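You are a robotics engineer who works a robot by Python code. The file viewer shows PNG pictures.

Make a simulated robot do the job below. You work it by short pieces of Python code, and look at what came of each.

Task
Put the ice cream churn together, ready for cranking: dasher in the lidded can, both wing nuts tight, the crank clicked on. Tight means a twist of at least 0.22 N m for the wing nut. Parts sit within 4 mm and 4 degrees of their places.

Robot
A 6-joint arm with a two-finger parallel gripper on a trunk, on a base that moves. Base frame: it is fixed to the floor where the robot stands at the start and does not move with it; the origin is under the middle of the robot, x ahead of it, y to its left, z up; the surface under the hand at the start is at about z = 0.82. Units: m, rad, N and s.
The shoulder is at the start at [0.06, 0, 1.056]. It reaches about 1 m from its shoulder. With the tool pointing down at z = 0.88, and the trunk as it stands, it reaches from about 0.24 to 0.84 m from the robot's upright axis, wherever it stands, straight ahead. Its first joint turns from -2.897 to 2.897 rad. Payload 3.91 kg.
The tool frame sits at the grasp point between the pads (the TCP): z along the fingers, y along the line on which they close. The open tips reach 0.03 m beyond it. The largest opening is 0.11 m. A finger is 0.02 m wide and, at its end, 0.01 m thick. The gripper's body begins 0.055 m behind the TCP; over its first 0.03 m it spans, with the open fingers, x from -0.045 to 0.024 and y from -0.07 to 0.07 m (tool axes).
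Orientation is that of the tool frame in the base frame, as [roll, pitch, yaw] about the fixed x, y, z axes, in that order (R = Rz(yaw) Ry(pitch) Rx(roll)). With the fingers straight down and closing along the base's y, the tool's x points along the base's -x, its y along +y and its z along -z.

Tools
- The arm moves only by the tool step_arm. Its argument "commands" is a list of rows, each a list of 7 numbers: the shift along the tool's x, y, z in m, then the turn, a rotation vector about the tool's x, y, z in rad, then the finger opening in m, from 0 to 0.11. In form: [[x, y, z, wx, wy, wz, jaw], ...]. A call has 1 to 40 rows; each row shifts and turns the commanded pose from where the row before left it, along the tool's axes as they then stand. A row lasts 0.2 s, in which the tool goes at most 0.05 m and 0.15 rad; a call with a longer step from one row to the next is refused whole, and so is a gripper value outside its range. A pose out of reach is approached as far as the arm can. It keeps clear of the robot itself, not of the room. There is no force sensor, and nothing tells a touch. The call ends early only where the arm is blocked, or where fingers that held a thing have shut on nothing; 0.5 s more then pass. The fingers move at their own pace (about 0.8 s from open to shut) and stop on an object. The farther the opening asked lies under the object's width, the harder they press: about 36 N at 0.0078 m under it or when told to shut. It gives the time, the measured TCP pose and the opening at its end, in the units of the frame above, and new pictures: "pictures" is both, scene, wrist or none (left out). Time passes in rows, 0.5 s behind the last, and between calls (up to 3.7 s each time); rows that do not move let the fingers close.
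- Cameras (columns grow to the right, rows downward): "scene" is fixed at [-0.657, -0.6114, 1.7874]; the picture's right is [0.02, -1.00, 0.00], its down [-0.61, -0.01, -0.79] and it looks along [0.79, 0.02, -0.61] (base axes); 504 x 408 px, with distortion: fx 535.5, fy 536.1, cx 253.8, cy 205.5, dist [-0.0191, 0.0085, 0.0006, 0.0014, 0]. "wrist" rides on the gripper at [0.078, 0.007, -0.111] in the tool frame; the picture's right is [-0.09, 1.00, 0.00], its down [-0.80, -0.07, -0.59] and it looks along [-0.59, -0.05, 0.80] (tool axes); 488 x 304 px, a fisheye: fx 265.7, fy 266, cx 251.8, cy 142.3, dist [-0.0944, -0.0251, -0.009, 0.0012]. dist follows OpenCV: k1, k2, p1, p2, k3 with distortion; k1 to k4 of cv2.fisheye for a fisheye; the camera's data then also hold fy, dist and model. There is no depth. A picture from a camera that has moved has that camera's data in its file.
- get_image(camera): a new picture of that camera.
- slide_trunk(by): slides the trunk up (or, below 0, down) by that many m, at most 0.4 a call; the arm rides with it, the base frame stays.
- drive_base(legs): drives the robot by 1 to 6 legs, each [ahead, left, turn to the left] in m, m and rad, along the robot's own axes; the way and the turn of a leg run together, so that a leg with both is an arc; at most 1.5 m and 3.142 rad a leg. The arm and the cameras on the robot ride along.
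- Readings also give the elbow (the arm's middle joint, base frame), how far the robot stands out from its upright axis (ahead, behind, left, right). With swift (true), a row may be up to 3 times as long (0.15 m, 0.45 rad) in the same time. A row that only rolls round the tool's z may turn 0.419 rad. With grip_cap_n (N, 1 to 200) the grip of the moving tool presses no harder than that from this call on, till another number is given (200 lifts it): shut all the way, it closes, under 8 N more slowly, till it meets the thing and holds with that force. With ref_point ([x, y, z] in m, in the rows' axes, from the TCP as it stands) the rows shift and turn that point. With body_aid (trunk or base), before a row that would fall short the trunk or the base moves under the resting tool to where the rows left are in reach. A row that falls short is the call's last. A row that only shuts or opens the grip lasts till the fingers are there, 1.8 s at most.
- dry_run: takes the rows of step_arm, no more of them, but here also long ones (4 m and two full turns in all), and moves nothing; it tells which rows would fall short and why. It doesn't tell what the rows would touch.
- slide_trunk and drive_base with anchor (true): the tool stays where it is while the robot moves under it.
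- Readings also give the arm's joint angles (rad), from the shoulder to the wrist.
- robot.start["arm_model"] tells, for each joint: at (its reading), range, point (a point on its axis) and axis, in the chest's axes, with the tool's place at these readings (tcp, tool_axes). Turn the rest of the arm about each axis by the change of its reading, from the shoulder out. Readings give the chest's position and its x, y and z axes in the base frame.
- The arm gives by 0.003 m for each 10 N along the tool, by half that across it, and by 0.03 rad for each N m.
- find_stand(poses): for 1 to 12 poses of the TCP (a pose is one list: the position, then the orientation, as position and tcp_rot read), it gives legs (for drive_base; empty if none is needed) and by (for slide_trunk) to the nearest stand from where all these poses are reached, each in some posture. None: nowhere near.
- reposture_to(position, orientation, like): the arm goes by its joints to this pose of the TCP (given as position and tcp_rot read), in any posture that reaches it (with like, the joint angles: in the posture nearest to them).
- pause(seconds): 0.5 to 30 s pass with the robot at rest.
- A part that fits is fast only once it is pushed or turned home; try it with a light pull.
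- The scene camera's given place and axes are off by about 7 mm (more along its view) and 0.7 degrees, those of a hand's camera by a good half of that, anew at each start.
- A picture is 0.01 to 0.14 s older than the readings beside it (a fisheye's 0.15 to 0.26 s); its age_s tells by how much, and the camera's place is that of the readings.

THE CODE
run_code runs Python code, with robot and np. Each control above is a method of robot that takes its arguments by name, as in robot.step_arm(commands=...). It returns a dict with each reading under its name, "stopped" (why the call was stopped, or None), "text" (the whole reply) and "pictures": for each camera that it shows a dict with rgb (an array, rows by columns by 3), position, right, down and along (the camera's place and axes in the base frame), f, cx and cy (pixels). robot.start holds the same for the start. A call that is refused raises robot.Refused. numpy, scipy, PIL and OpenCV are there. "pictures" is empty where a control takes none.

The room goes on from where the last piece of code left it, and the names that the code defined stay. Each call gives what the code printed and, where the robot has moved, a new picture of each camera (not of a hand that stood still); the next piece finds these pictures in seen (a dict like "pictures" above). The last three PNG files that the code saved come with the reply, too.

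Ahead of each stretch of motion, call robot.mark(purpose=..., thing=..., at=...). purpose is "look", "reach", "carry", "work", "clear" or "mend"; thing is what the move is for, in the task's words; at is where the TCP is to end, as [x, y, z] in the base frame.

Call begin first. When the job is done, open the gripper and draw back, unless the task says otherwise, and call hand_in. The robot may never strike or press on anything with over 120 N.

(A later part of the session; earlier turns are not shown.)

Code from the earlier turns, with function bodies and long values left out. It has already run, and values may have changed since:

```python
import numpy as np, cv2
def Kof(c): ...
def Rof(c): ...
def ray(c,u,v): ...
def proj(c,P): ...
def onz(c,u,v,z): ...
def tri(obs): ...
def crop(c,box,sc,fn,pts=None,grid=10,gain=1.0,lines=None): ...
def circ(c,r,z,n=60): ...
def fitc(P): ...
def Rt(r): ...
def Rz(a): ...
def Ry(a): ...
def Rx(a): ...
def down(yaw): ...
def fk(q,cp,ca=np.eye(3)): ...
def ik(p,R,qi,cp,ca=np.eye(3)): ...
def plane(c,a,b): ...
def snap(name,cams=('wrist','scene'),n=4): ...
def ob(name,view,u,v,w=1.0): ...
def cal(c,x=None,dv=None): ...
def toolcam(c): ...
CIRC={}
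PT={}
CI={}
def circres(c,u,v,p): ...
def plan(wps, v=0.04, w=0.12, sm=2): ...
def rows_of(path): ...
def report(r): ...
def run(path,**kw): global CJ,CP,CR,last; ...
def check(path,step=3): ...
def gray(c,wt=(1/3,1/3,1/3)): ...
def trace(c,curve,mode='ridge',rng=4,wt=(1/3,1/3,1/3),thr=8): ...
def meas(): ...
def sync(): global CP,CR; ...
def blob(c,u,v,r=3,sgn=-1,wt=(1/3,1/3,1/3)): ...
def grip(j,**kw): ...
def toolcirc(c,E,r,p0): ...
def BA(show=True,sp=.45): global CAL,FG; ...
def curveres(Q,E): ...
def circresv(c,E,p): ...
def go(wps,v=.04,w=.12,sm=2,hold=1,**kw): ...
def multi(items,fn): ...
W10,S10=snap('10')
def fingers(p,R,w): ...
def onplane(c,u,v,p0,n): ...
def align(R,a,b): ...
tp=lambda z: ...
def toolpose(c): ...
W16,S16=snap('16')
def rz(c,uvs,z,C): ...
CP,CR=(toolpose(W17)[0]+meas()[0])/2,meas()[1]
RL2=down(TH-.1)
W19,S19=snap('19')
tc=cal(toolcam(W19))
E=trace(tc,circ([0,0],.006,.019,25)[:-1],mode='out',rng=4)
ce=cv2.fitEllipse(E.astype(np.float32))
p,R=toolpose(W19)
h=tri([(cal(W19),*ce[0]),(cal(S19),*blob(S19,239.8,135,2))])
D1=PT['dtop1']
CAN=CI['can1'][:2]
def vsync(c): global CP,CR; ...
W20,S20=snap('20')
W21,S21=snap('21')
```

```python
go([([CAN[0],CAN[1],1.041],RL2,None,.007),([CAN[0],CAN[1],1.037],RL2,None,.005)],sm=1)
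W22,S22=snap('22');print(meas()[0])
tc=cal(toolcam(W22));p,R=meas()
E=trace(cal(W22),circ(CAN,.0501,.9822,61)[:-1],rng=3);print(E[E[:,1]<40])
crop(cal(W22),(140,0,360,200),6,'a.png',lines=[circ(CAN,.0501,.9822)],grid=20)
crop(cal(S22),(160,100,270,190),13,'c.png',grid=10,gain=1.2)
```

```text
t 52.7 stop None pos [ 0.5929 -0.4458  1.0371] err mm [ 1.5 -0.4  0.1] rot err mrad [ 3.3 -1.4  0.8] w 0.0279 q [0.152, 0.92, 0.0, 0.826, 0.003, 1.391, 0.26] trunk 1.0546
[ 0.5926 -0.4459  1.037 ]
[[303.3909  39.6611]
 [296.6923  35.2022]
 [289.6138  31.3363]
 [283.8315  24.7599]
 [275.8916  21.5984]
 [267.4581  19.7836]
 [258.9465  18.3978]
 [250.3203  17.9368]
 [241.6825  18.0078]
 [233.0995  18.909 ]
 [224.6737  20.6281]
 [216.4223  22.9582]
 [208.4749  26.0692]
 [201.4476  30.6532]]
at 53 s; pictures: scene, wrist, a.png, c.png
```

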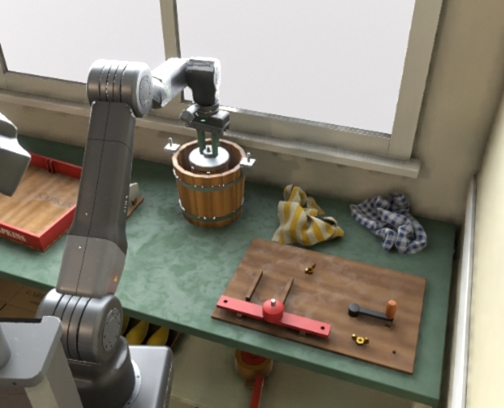

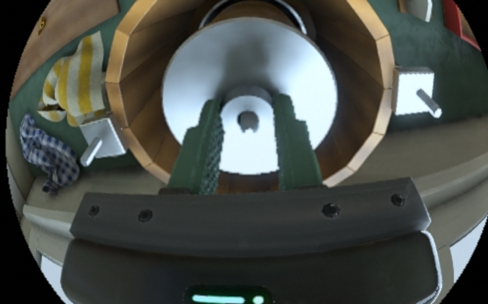

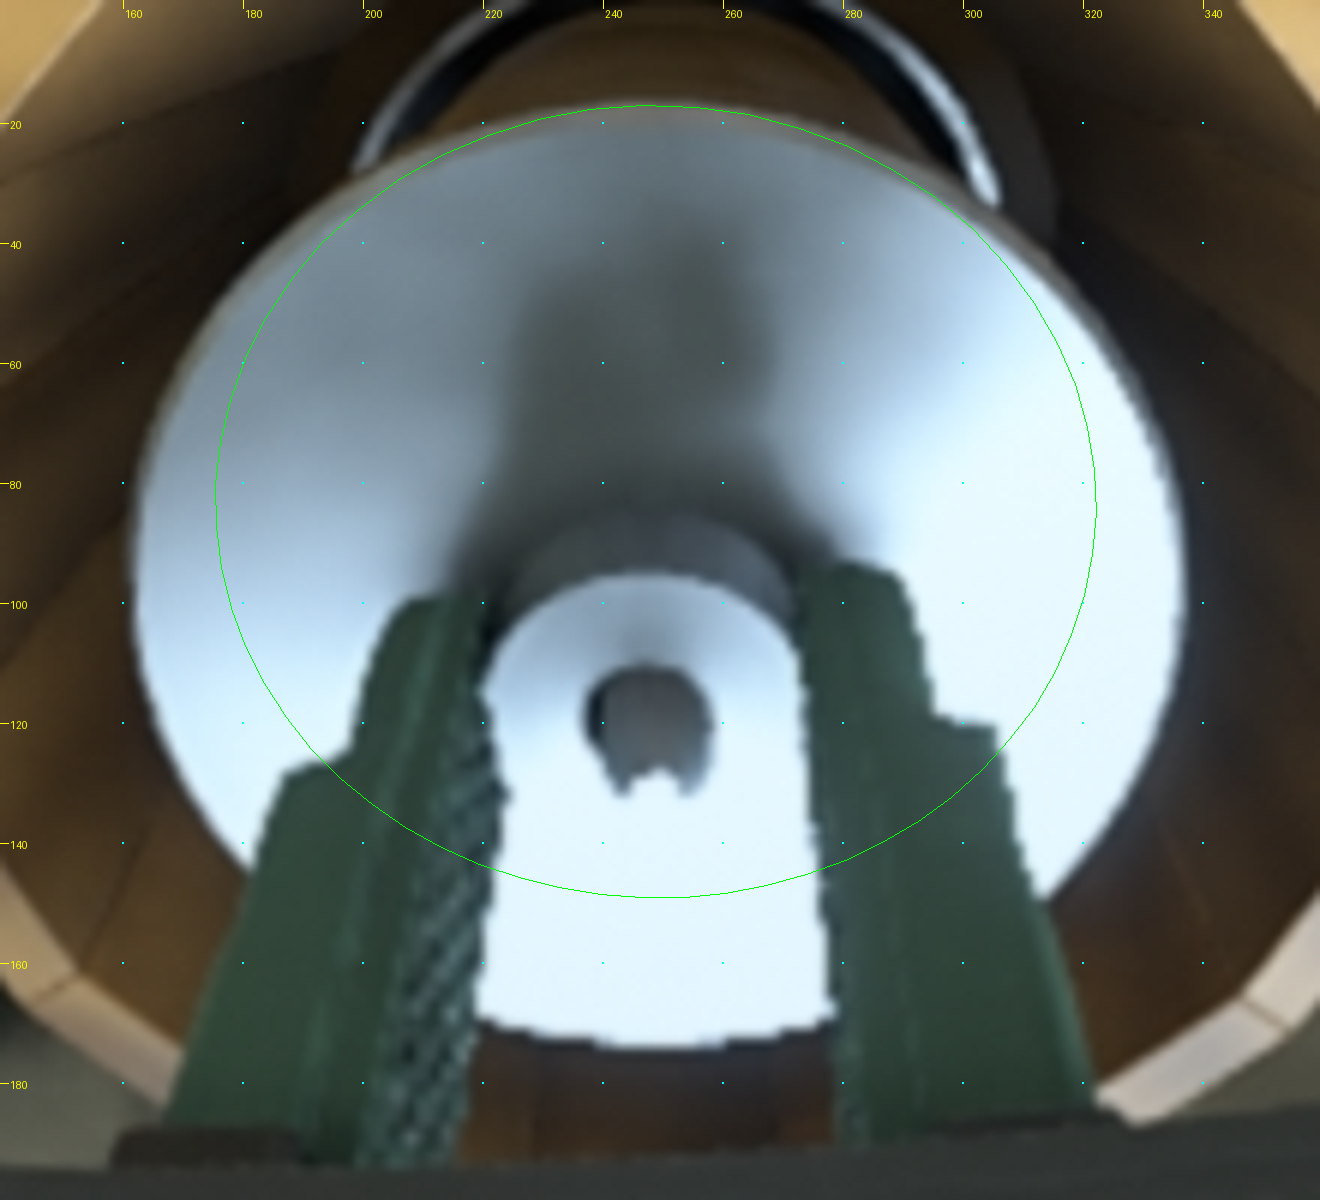

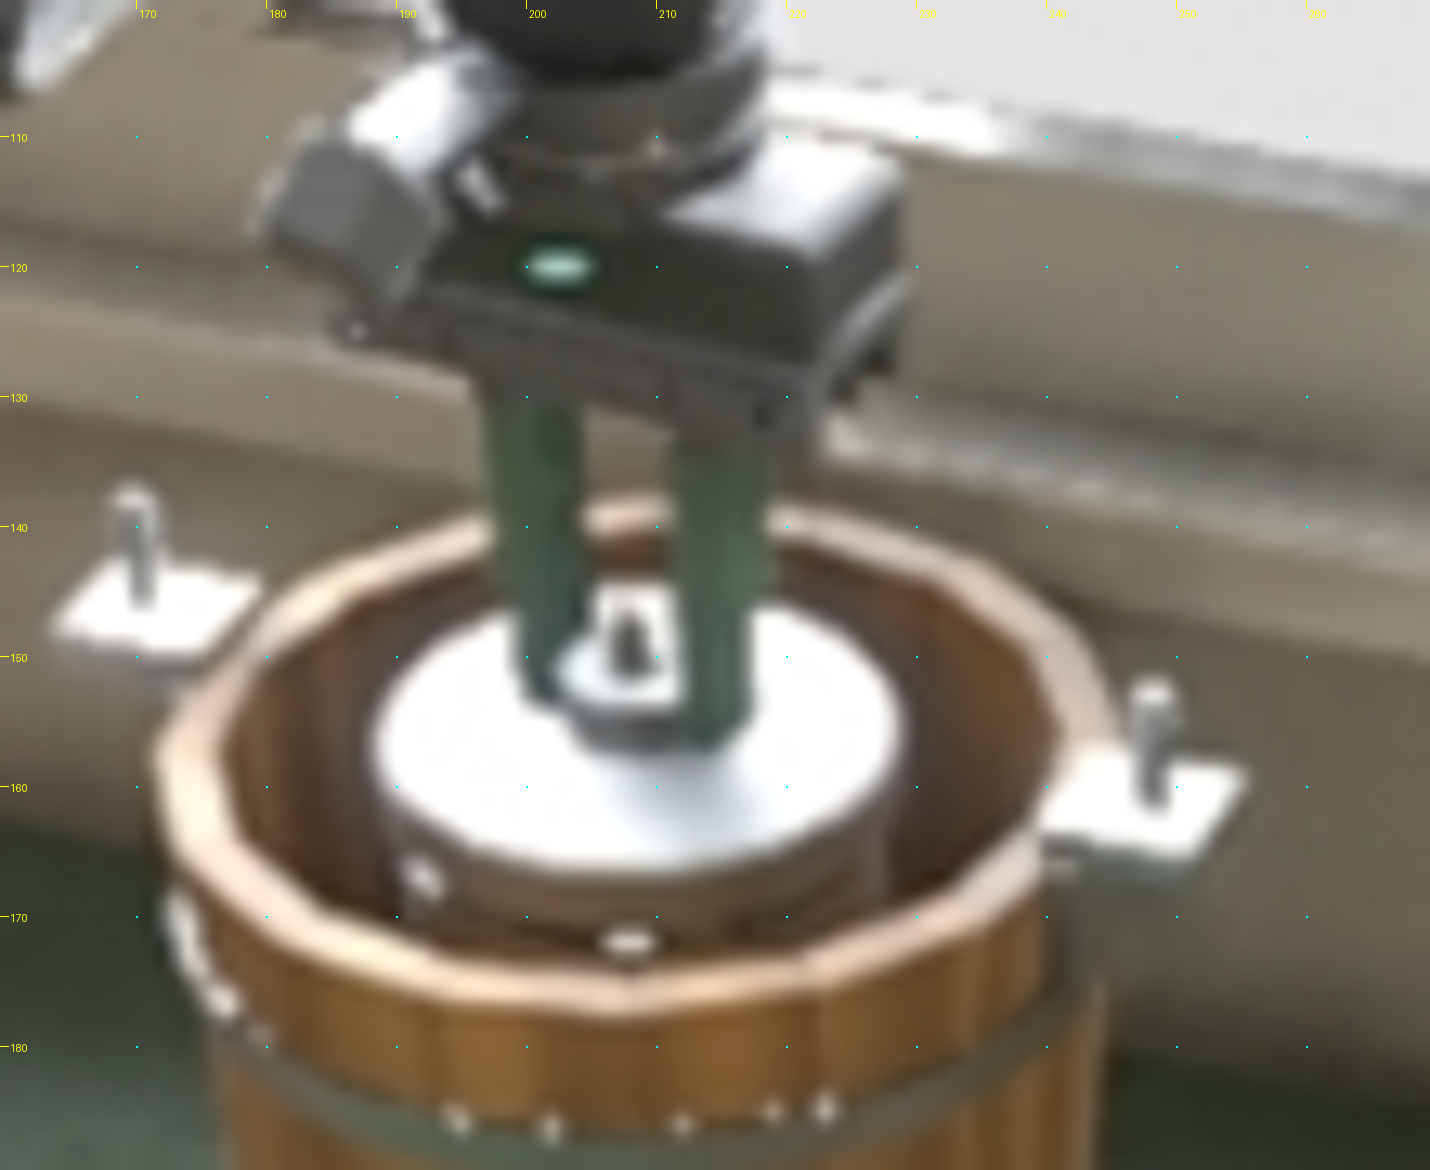

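```python
go([([CAN[0],CAN[1],1.0185],RL2,None,.006)],sm=1)
W23,S23=snap('23');print(meas()[0])
crop(cal(W23),(140,0,360,200),6,'a.png',lines=[circ(CAN,.0501,.9822)],grid=20)
crop(cal(S23),(160,100,270,190),13,'c.png',grid=10,gain=1.2)
```

```text
t 54.0 stop None pos [ 0.5919 -0.4462  1.0183] err mm [ 0.5 -0.8 -0.2] rot err mrad [ 4.2 -1.8  0.8] w 0.0278 q [0.152, 0.935, 0.0, 0.85, 0.003, 1.353, 0.26] trunk 1.0546
[ 0.5919 -0.4466  1.0192]
at 54 s; pictures: scene, wrist, a.png, c.png
```

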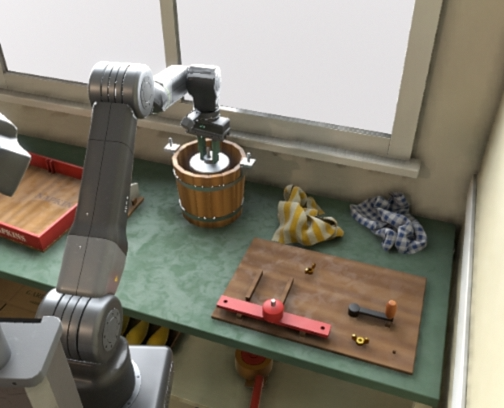

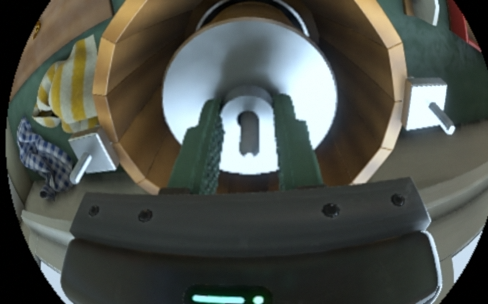

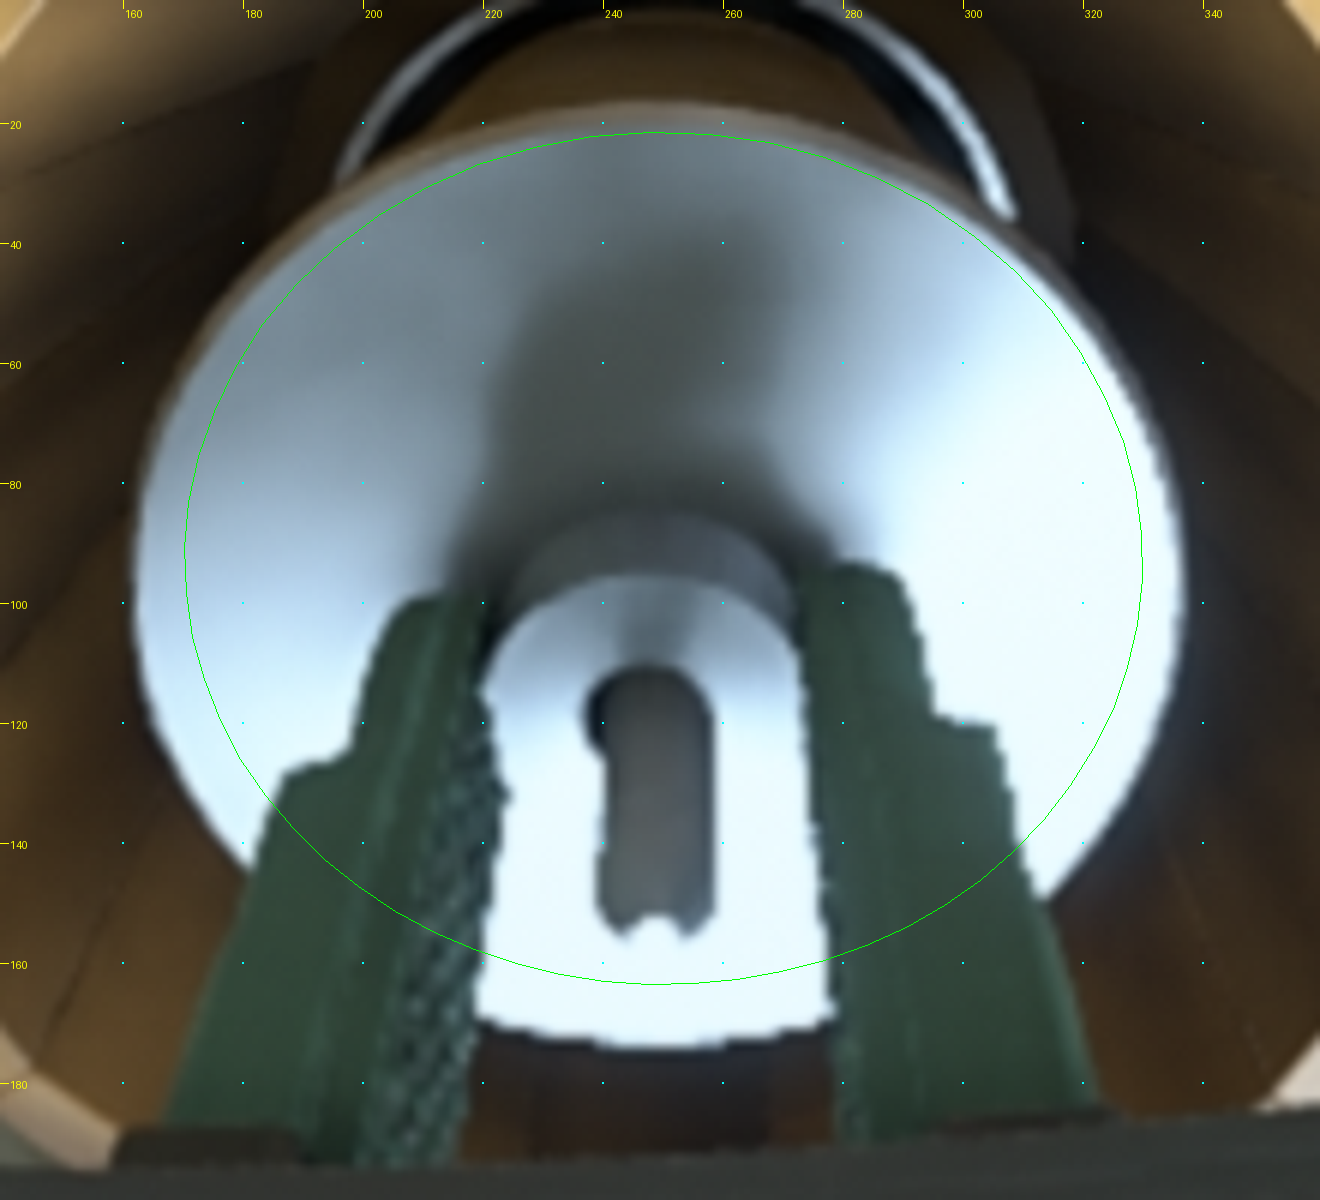

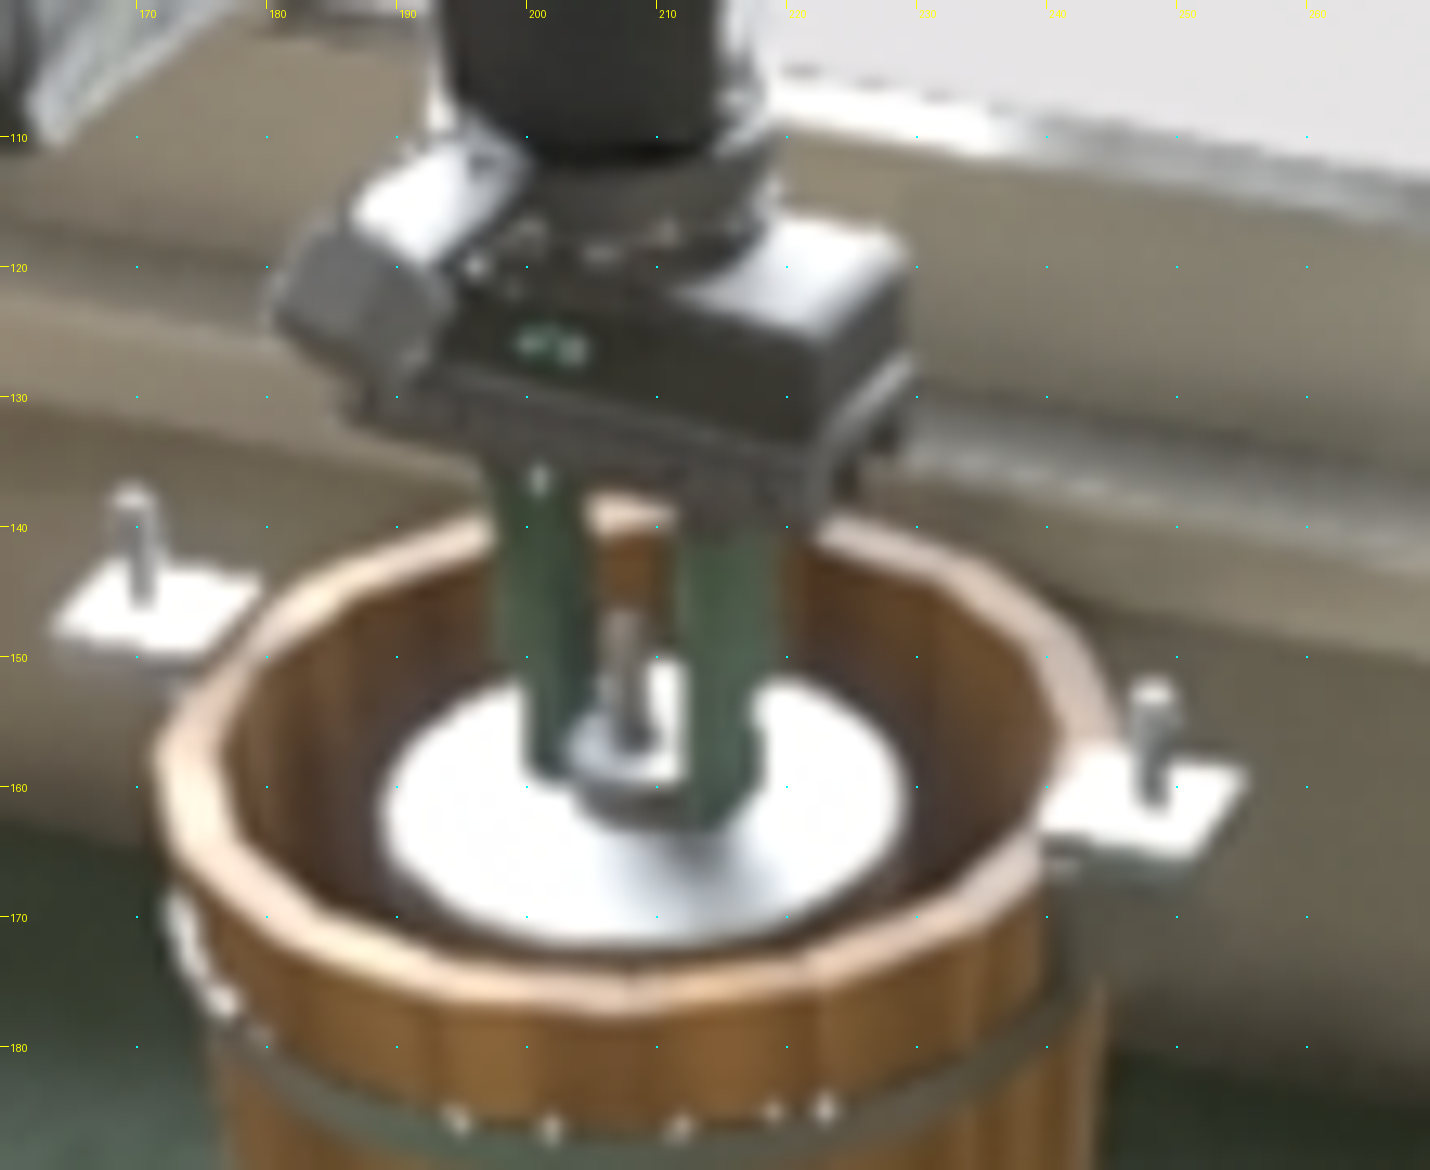

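```python
robot.mark(purpose="work",thing="lid",at=[0.592,-0.4455,1.017])
go([([CAN[0],CAN[1],1.0135],RL2,None,.005)],sm=1)
W24,S24=snap('24');print(meas()[0])
crop(cal(W24),(140,0,360,200),6,'a.png',lines=[circ(CAN,.0501,.9822)],grid=20)
```

```text
t 54.8 stop None pos [ 0.5924 -0.4467  1.018 ] err mm [ 1.  -1.3  4.5] rot err mrad [ 0.7 -2.5  0.8] w 0.0276 q [0.152, 0.939, 0.0, 0.846, 0.002, 1.353, 0.26] trunk 1.0548
[ 0.5922 -0.4467  1.0184]
at 55 s; pictures: scene, wrist, a.png
```

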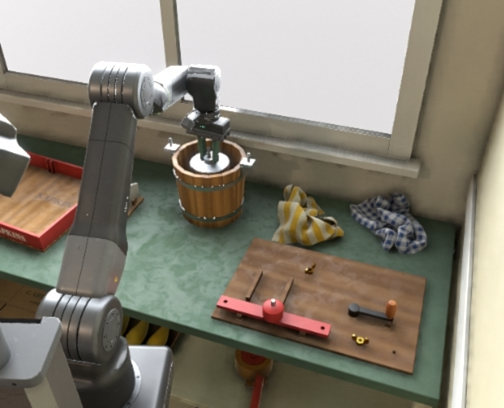

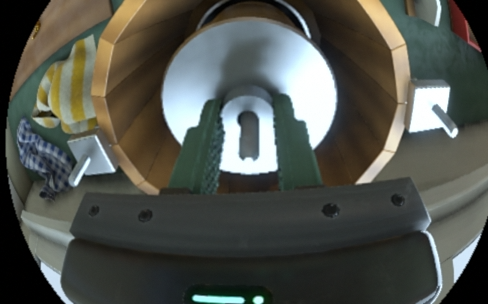

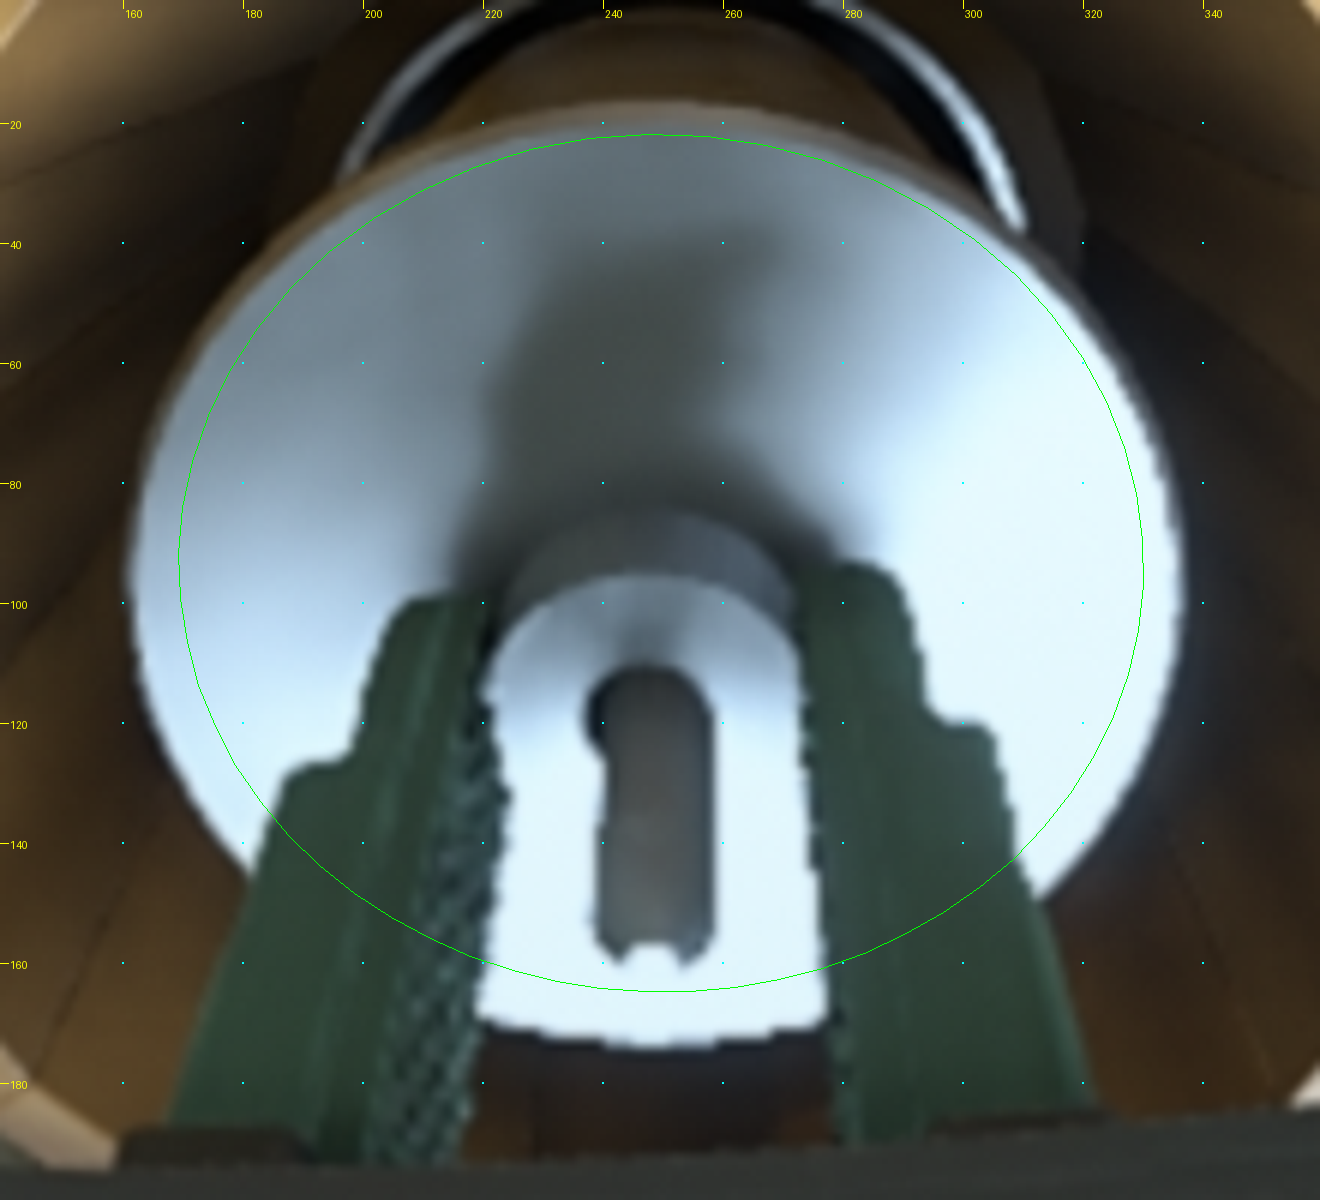

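```python
robot.mark(purpose="clear",thing="lid",at=[0.592,-0.4455,1.09])
run([(CP+[0,0,.004],CR,.018),(CP+[0,0,.004],CR,.05)])
W25,S25=snap('25')
FC=(PT['holeL']+PT['holeR'])/2;d=PT['holeL']-PT['holeR'];yawF=-np.arctan2(d[0],d[1]);RF=down(yawF);print(FC,np.degrees(yawF),PT['post'])
for z in (.876,.879,.882): print(z,rz(W10,[(122.3,67),(135,82.5),(155,76),(170.5,50),(155,35)],z,FC[:2]))
print(rz(W10,[(180.3,66),(152,95)],.8516,FC[:2]))
crop(cal(W25),(50,0,488,200),3,'a.png',pts=list(PT.values()),lines=[circ(CAN,.0544,.983)],grid=20)
sync()
wps=[([CP[0],CP[1],1.075],None,.055,.025),([.53,-.47,1.10],None,.06),([.30,-.567,1.03],RF,.075),([FC[0],FC[1],.955],RF,.08)]
check(plan(wps))
```

```text
t 55.7 stop None pos [ 0.5929 -0.4453  1.0187] err mm [1.5 0.1 1.2] rot err mrad [ 1.5 -0.6  0.8] w 0.0502 q [0.152, 0.937, 0.0, 0.848, 0.002, 1.353, 0.26] trunk 1.0546
[ 0.1647 -0.6235  0.8515] -18.155844628916828 [ 0.1647 -0.6231  0.8976]
0.876 [0.0246 0.0225 0.0215 0.0224 0.0252]
0.879 [0.0229 0.0237 0.0238 0.0233 0.0231]
0.882 [0.0214 0.025  0.026  0.0245 0.0212]
[0.0234 0.0232]
0 [ 0.5916 -0.4453  1.0251] [0.15 0.93 0.   0.84 0.   1.37 0.26] 
3 [ 0.5672 -0.4551  1.0842] [0.18 0.83 0.   0.85 0.   1.46 0.24] 
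6 [ 0.4653 -0.4973  1.0803] [0.28 0.65 0.   1.19 0.   1.31 0.1 ] 
9 [ 0.3615 -0.5411  1.0487] [ 0.43  0.53  0.    1.47  0.    1.14 -0.09] 
12 [ 0.2608 -0.5834  1.0083] [ 0.62  0.49  0.    1.68  0.    0.97 -0.31] 
15 [ 0.1731 -0.62    0.9597] [ 0.83  0.53  0.    1.8   0.    0.81 -0.52] 
16 [ 0.1647 -0.6235  0.955 ] [ 0.85  0.54  0.    1.81  0.    0.79 -0.54] 
max joint step 0.11534334166459059 rows 17
every row is in reach
at 56 s; pictures: scene, wrist, a.png
```

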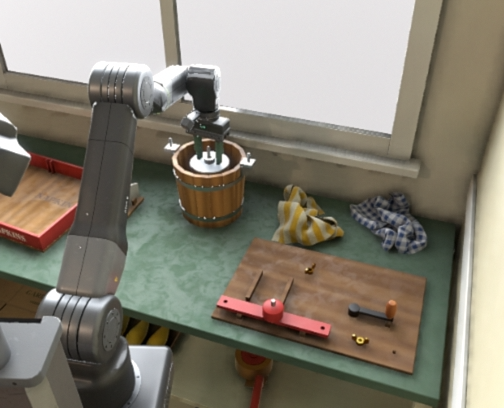

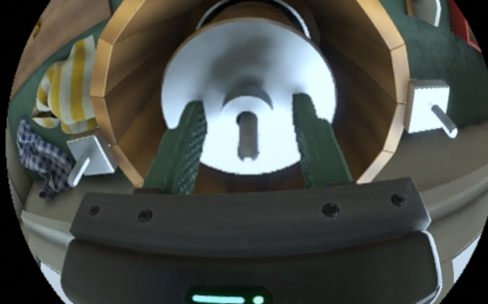

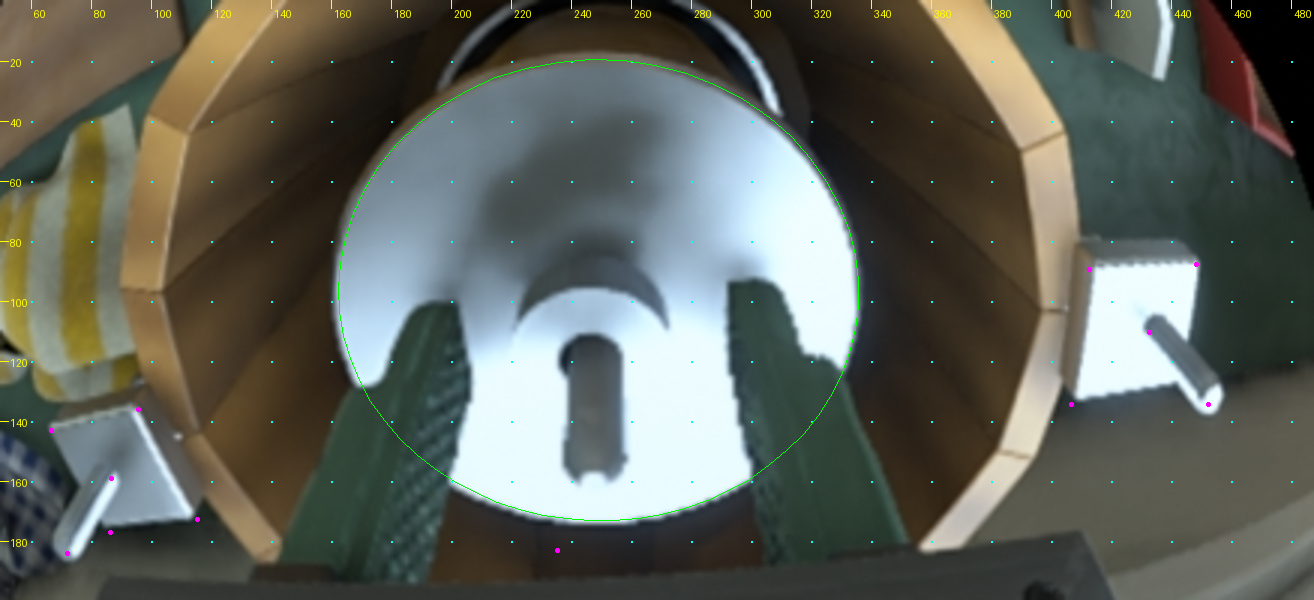

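```python
robot.mark(purpose="reach",thing="gear frame",at=[float(FC[0]),float(FC[1]),0.887])
go(wps)
W26,S26=snap('26')
crop(cal(W26),(50,0,450,200),4,'a.png',pts=[PT[k] for k in('holeL','holeR','post','nutA','nutB','hub')],lines=[circ(FC,.0233,.879)],grid=10)
crop(cal(S26),(160,120,270,190),13,'c.png',grid=10,gain=1.)
```

```text
t 60.1 stop None pos [ 0.1648 -0.6229  0.952 ] err mm [ 0.1  0.6 -3. ] rot err mrad [-3.4 -2.   1.3] w 0.0802 q [0.845, 0.545, 0.0, 1.819, 0.003, 0.773, -0.531] trunk 1.0561
at 60 s; pictures: scene, wrist, a.png, c.png
```

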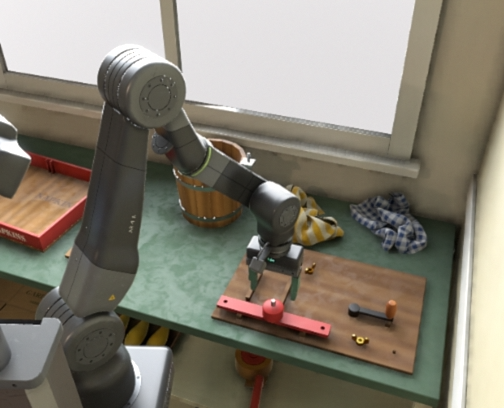

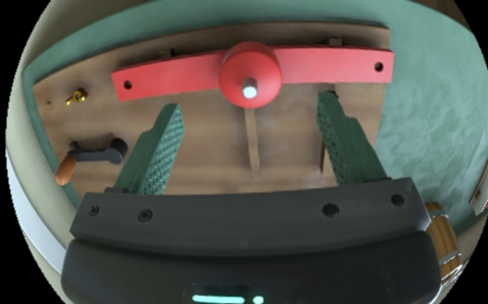

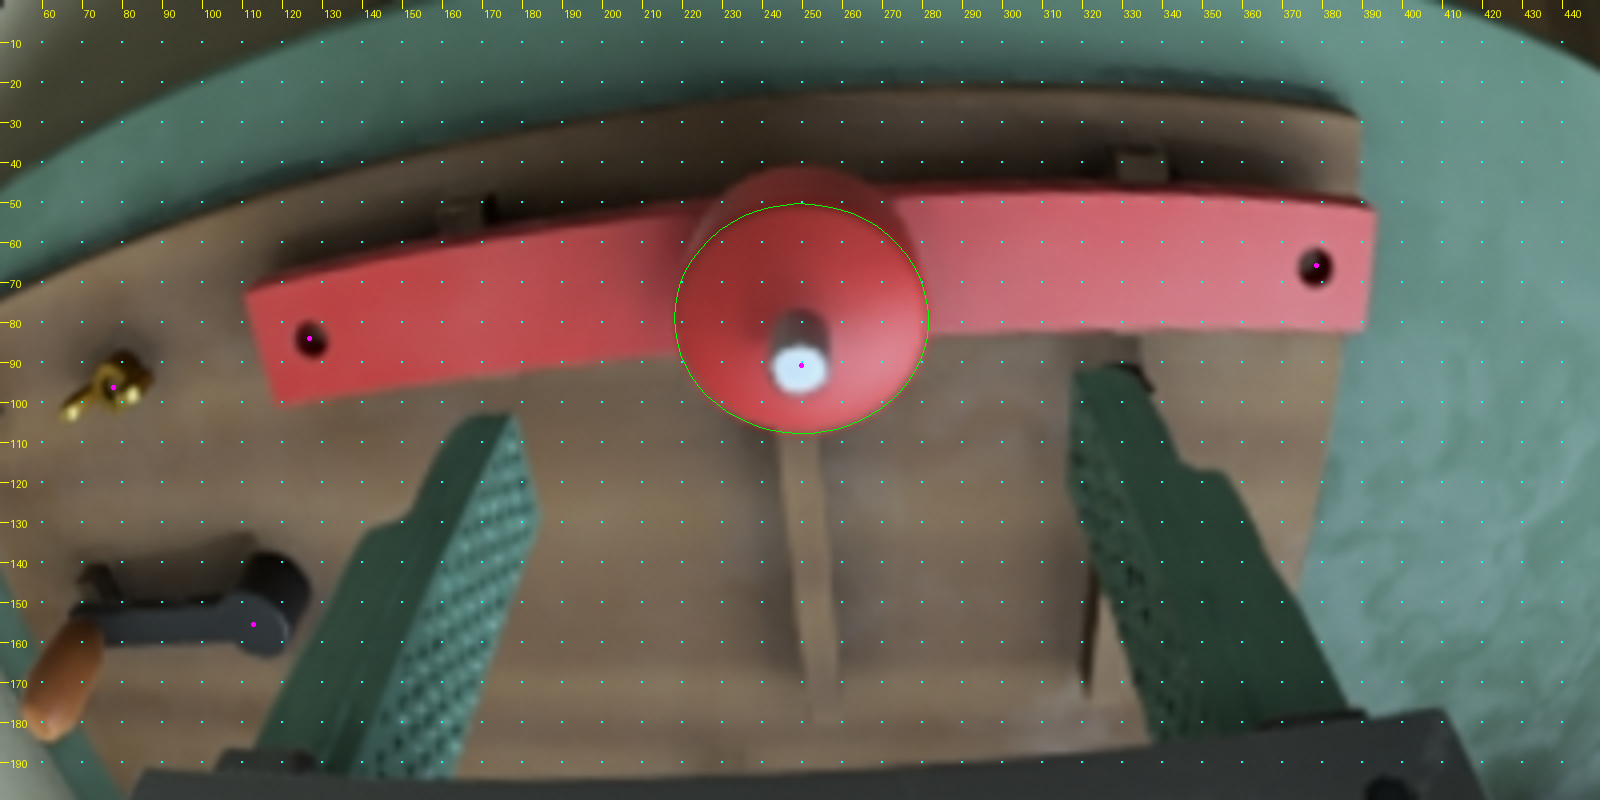

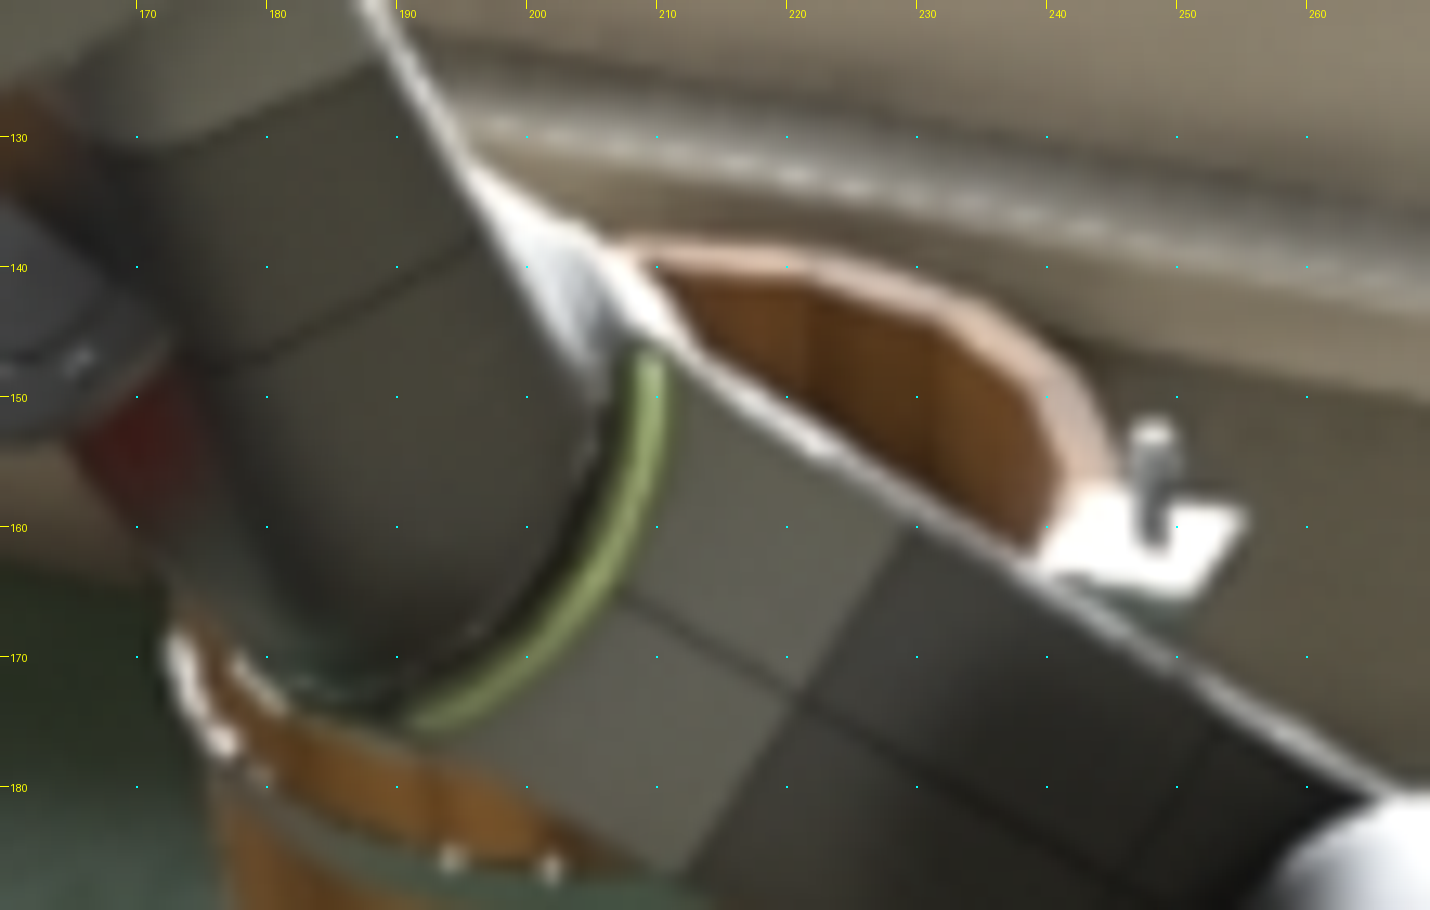

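```python
def ell(c,P,r,mode='out',wt=(1/3,1/3,1/3),rng=3,thr=8):
    E=trace(c,circ(P,r,P[2],25)[:-1],mode=mode,rng=rng,wt=wt,thr=thr);return cv2.fitEllipse(E.astype(np.float32))
for k,r_,m,wt in(('holeL',.0045,'out',(1,0,0)),('holeR',.0045,'out',(1,0,0)),('post',.0047,'in',(0,.5,.5))):
    e=ell(cal(W26),PT[k],r_,m,wt);print(k,e);ob(k,'W26',*e[0])
ob('hub','W26',112.7,155.7,.5);ob('nutB','W26',77.3,95.6,.5);ob('bNL','W26',389.5,28.7,.5)
BA(show=['holeL','holeR','post','hub','nutB','bNL','studL','studR'])
FC=(PT['holeL']+PT['holeR'])/2;d=PT['holeL']-PT['holeR'];yawF=-np.arctan2(d[0],d[1]);RF=down(yawF);print(FC,np.degrees(yawF))
vsync(W26)
go([([FC[0],FC[1],.912],RF,.07),([FC[0],FC[1],.886],RF,.066,.014)],v=.025,hold=0)
grip(.035)
W27,S27=snap('27');p,R=meas();print(p)
def frame_in_hand(c,zt):
    tc=cal(toolcam(c));o=[]
    for sy in(1,-1):
        e=ell(tc,np.array([0,sy*.1158,zt]),.0045,'out',(1,0,0),rng=4);o.append(onz(tc,*e[0],zt));print(e)
    e=ell(tc,np.array([0,0,zt-.046]),.0047,'in',(0,.5,.5),rng=4);o.append(onz(tc,*e[0],zt-.046));print(e)
    return np.array(o)
print(frame_in_hand(W27,p[2]-FC[2]))
```

```text
holeL ((378.3497009277344, 66.44197082519531), (8.409720420837402, 9.435486793518066), 0.9380713105201721)
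holeR ((127.27432250976562, 84.462158203125), (7.595384120941162, 9.010505676269531), 154.21908569335938)
post ((249.39419555664062, 91.89680480957031), (11.575209617614746, 13.184679985046387), 87.90203094482422)
holeL [ 0.2011 -0.5136  0.8512] S0:0.2,0.1 W0:0.2,0.1 W1:0.0,0.0 W26:0.0,-0.0
holeR [ 0.129  -0.7337  0.8512] S0:-0.1,-0.0 W0:0.1,0.0 W1:-0.2,0.0 W26:-0.1,-0.0
post [ 0.1648 -0.6234  0.8979] S0:0.0,-0.2 W0:-0.5,0.2 W1:0.2,-0.1 W10:0.3,0.2 W26:0.1,-0.1
nutB [ 0.1074 -0.815   0.8384] S0:-0.3,0.1 W0:0.0,0.5 W1:-0.0,-0.3 W26:0.2,0.7
bNL [ 0.1757 -0.4813  0.8282] S0:0.1,-0.0 W0:-0.0,0.2 W1:0.4,0.2 W26:-0.2,-0.2
hub [ 0.1921 -0.8108  0.8501] S0:-0.3,-0.0 W0:0.2,-0.4 W1:-0.4,0.2 W26:0.0,0.1
studL [ 0.6298 -0.3357  1.0361] S2:0.0,-0.2 W2:0.0,-0.4 W5:-0.1,-0.3 W6:0.1,-0.4 W7:-0.1,0.2 W14:-0.2,-0.1 W19:0.4,-0.5
studR [ 0.5564 -0.5554  1.036 ] S1:-0.0,0.0 W6:-0.4,0.1 W7:-0.4,0.7 W13:-0.1,-0.2 W14:0.1,-0.2
can0 [ 0.3756 -0.6301  0.9782  0.0501] rms S0:0.17 W0:0.15 W1:0.43 W2:0.16 W3:0.24
seat [ 0.593  -0.4457  0.8565  0.0612] rms W5:0.21 W6:0.47 W7:0.21
can1 [ 0.5914 -0.4454  0.9822  0.0501] rms S11:0.15 W14:0.20 W16:0.11 W19:0.13 W9:0.53
lid0 [ 0.2865 -0.9022  0.8435  0.0544] rms S0:0.22 W17:0.78 W2:0.36 W4:0.43
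tips W0:0.4,-0.5 W0:-0.4,0.1 W0:-0.4,-0.2 W0:-0.5,-0.2 S1:-0.1,-0.1 S1:-0.1,0.1 S2:-0.1,0.4 S2:-0.5,0.5 W10:-0.2,0.2 W10:0.2,0.0 W10:0.2,0.7 W10:0.5,0.7 S10:0.5,-0.0 W11:-0.3,0.4 W11:0.1,0.4
cons [ 0.1  0.1 -0.1  0.3  0.2 -0.4 -0.1  0.   0.4 -0.6 -0.1  0.1 -0.1 -0.1  0.2 -0.   0.1  0.3  0.5 -0.4]
CAL [ 0.0023 -0.0018  0.006   0.0001 -0.0043 -0.0087 -0.008  -0.0004  0.0043  0.0023 -0.0047 -0.0044] 
sd  [0.0003 0.0004 0.0006 0.0014 0.0014 0.0011 0.0024 0.0026 0.0022 0.0019 0.0019 0.0015] FG [0.0095 0.0005 0.0295] cost 60.64163429848365 479 pt sd [0.0007 0.0005 0.001 ]
dv {'W4': [0.2, -0.4, 0.1, 0.5, 0.5, 0.5], 'W5': [-0.5, -0.4, 0.1, 0.7, -1.5, -0.7], 'W6': [0.4, -0.0, -0.6, 0.5, 0.9, 0.5], 'W7': [-0.0, 0.4, 0.2, -0.5, -0.1, -0.3], 'W9': [-0.6, -0.4, -0.6, 0.2, -0.5, -0.1]}
[ 0.1651 -0.6236  0.8512] -18.146208147554812
t 62.0 stop None pos [ 0.167  -0.6226  0.8853] err mm [ 1.9  1.  -0.7] rot err mrad [ 4.1 -2.4  1.1] w 0.0653 q [0.841, 0.698, 0.0, 1.847, 0.005, 0.599, -0.529] trunk 1.0561
t 63.3 stop None pos [ 0.1666 -0.6229  0.8852] err mm [ 1.5  0.7 -0.8] rot err mrad [ 6.  -3.   1.1] w 0.0479 q [0.843, 0.698, 0.0, 1.847, 0.007, 0.599, -0.532] trunk 1.0561
[ 0.1663 -0.6237  0.8851]
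((413.6679382324219, 98.72914123535156), (8.853271484375, 12.501206398010254), 23.705482482910156)
((92.59427642822266, 121.17579650878906), (7.876237392425537, 11.332332611083984), 149.221923828125)
((246.0956268310547, 151.6825714111328), (15.183303833007812, 19.855365753173828), 89.86396026611328)
[[ 0.0021  0.1154  0.0339]
 [ 0.0017 -0.1164  0.0339]
 [ 0.002   0.0002 -0.0121]]
at 63 s; pictures: scene, wrist
```

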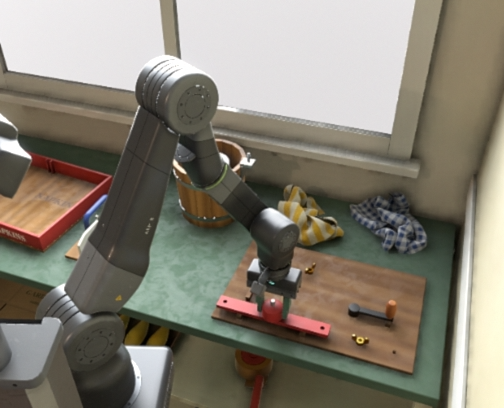

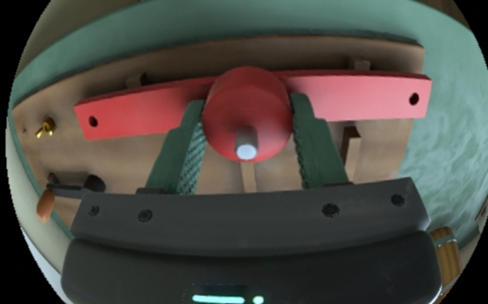

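```python
robot.mark(purpose="carry",thing="gear frame",at=[0.595,-0.446,1.053])
d=PT['studL']-PT['studR'];yawS=-np.arctan2(d[0],d[1]);TUB=((PT['studL']+PT['studR'])/2)[:2];print(np.degrees(yawS),TUB)
RF2=down(yawS-.0017);fT=np.array([.0019,-.0003,.034]);xy=TUB-(RF2@fT)[:2]
sync()
go([(CP+[0,0,.04],None,None,.016),([.36,-.545,1.125],RF2,None),([xy[0]-.03,xy[1]-.012,1.145],RF2,None),([*xy,1.137],RF2,None,.02)],v=.035,hold=2)
W28,S28=snap('28');p,R=meas();print(p)
print(frame_in_hand(W28,.034))
crop(cal(W28),(50,0,450,200),4,'a.png',pts=[PT[k] for k in PT if k[0]=='e' or k[:4] in('stud','base')],grid=10)
crop(cal(S28),(150,70,280,190),11,'c.png',grid=10,gain=1.)
```

```text
-18.492941395884014 [ 0.5931 -0.4456]
t 68.6 stop None pos [ 0.5947 -0.446   1.1367] err mm [-0.3 -0.1 -0.3] rot err mrad [-3.4  1.1  0.9] w 0.0479 q [0.148, 0.876, 0.0, 0.625, -0.005, 1.639, 0.176] trunk 1.0565
[ 0.5951 -0.4462  1.138 ]
((413.60101318359375, 98.7128677368164), (9.151966094970703, 12.304269790649414), 21.465351104736328)
((92.63615417480469, 121.17280578613281), (8.102303504943848, 11.283041000366211), 148.0286407470703)
((246.67669677734375, 152.9921417236328), (17.478605270385742, 21.966039657592773), 115.71393585205078)
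[[ 0.0021  0.1154  0.034 ]
 [ 0.0016 -0.1165  0.034 ]
 [ 0.0011  0.0003 -0.012 ]]
at 69 s; pictures: scene, wrist, a.png, c.png
```

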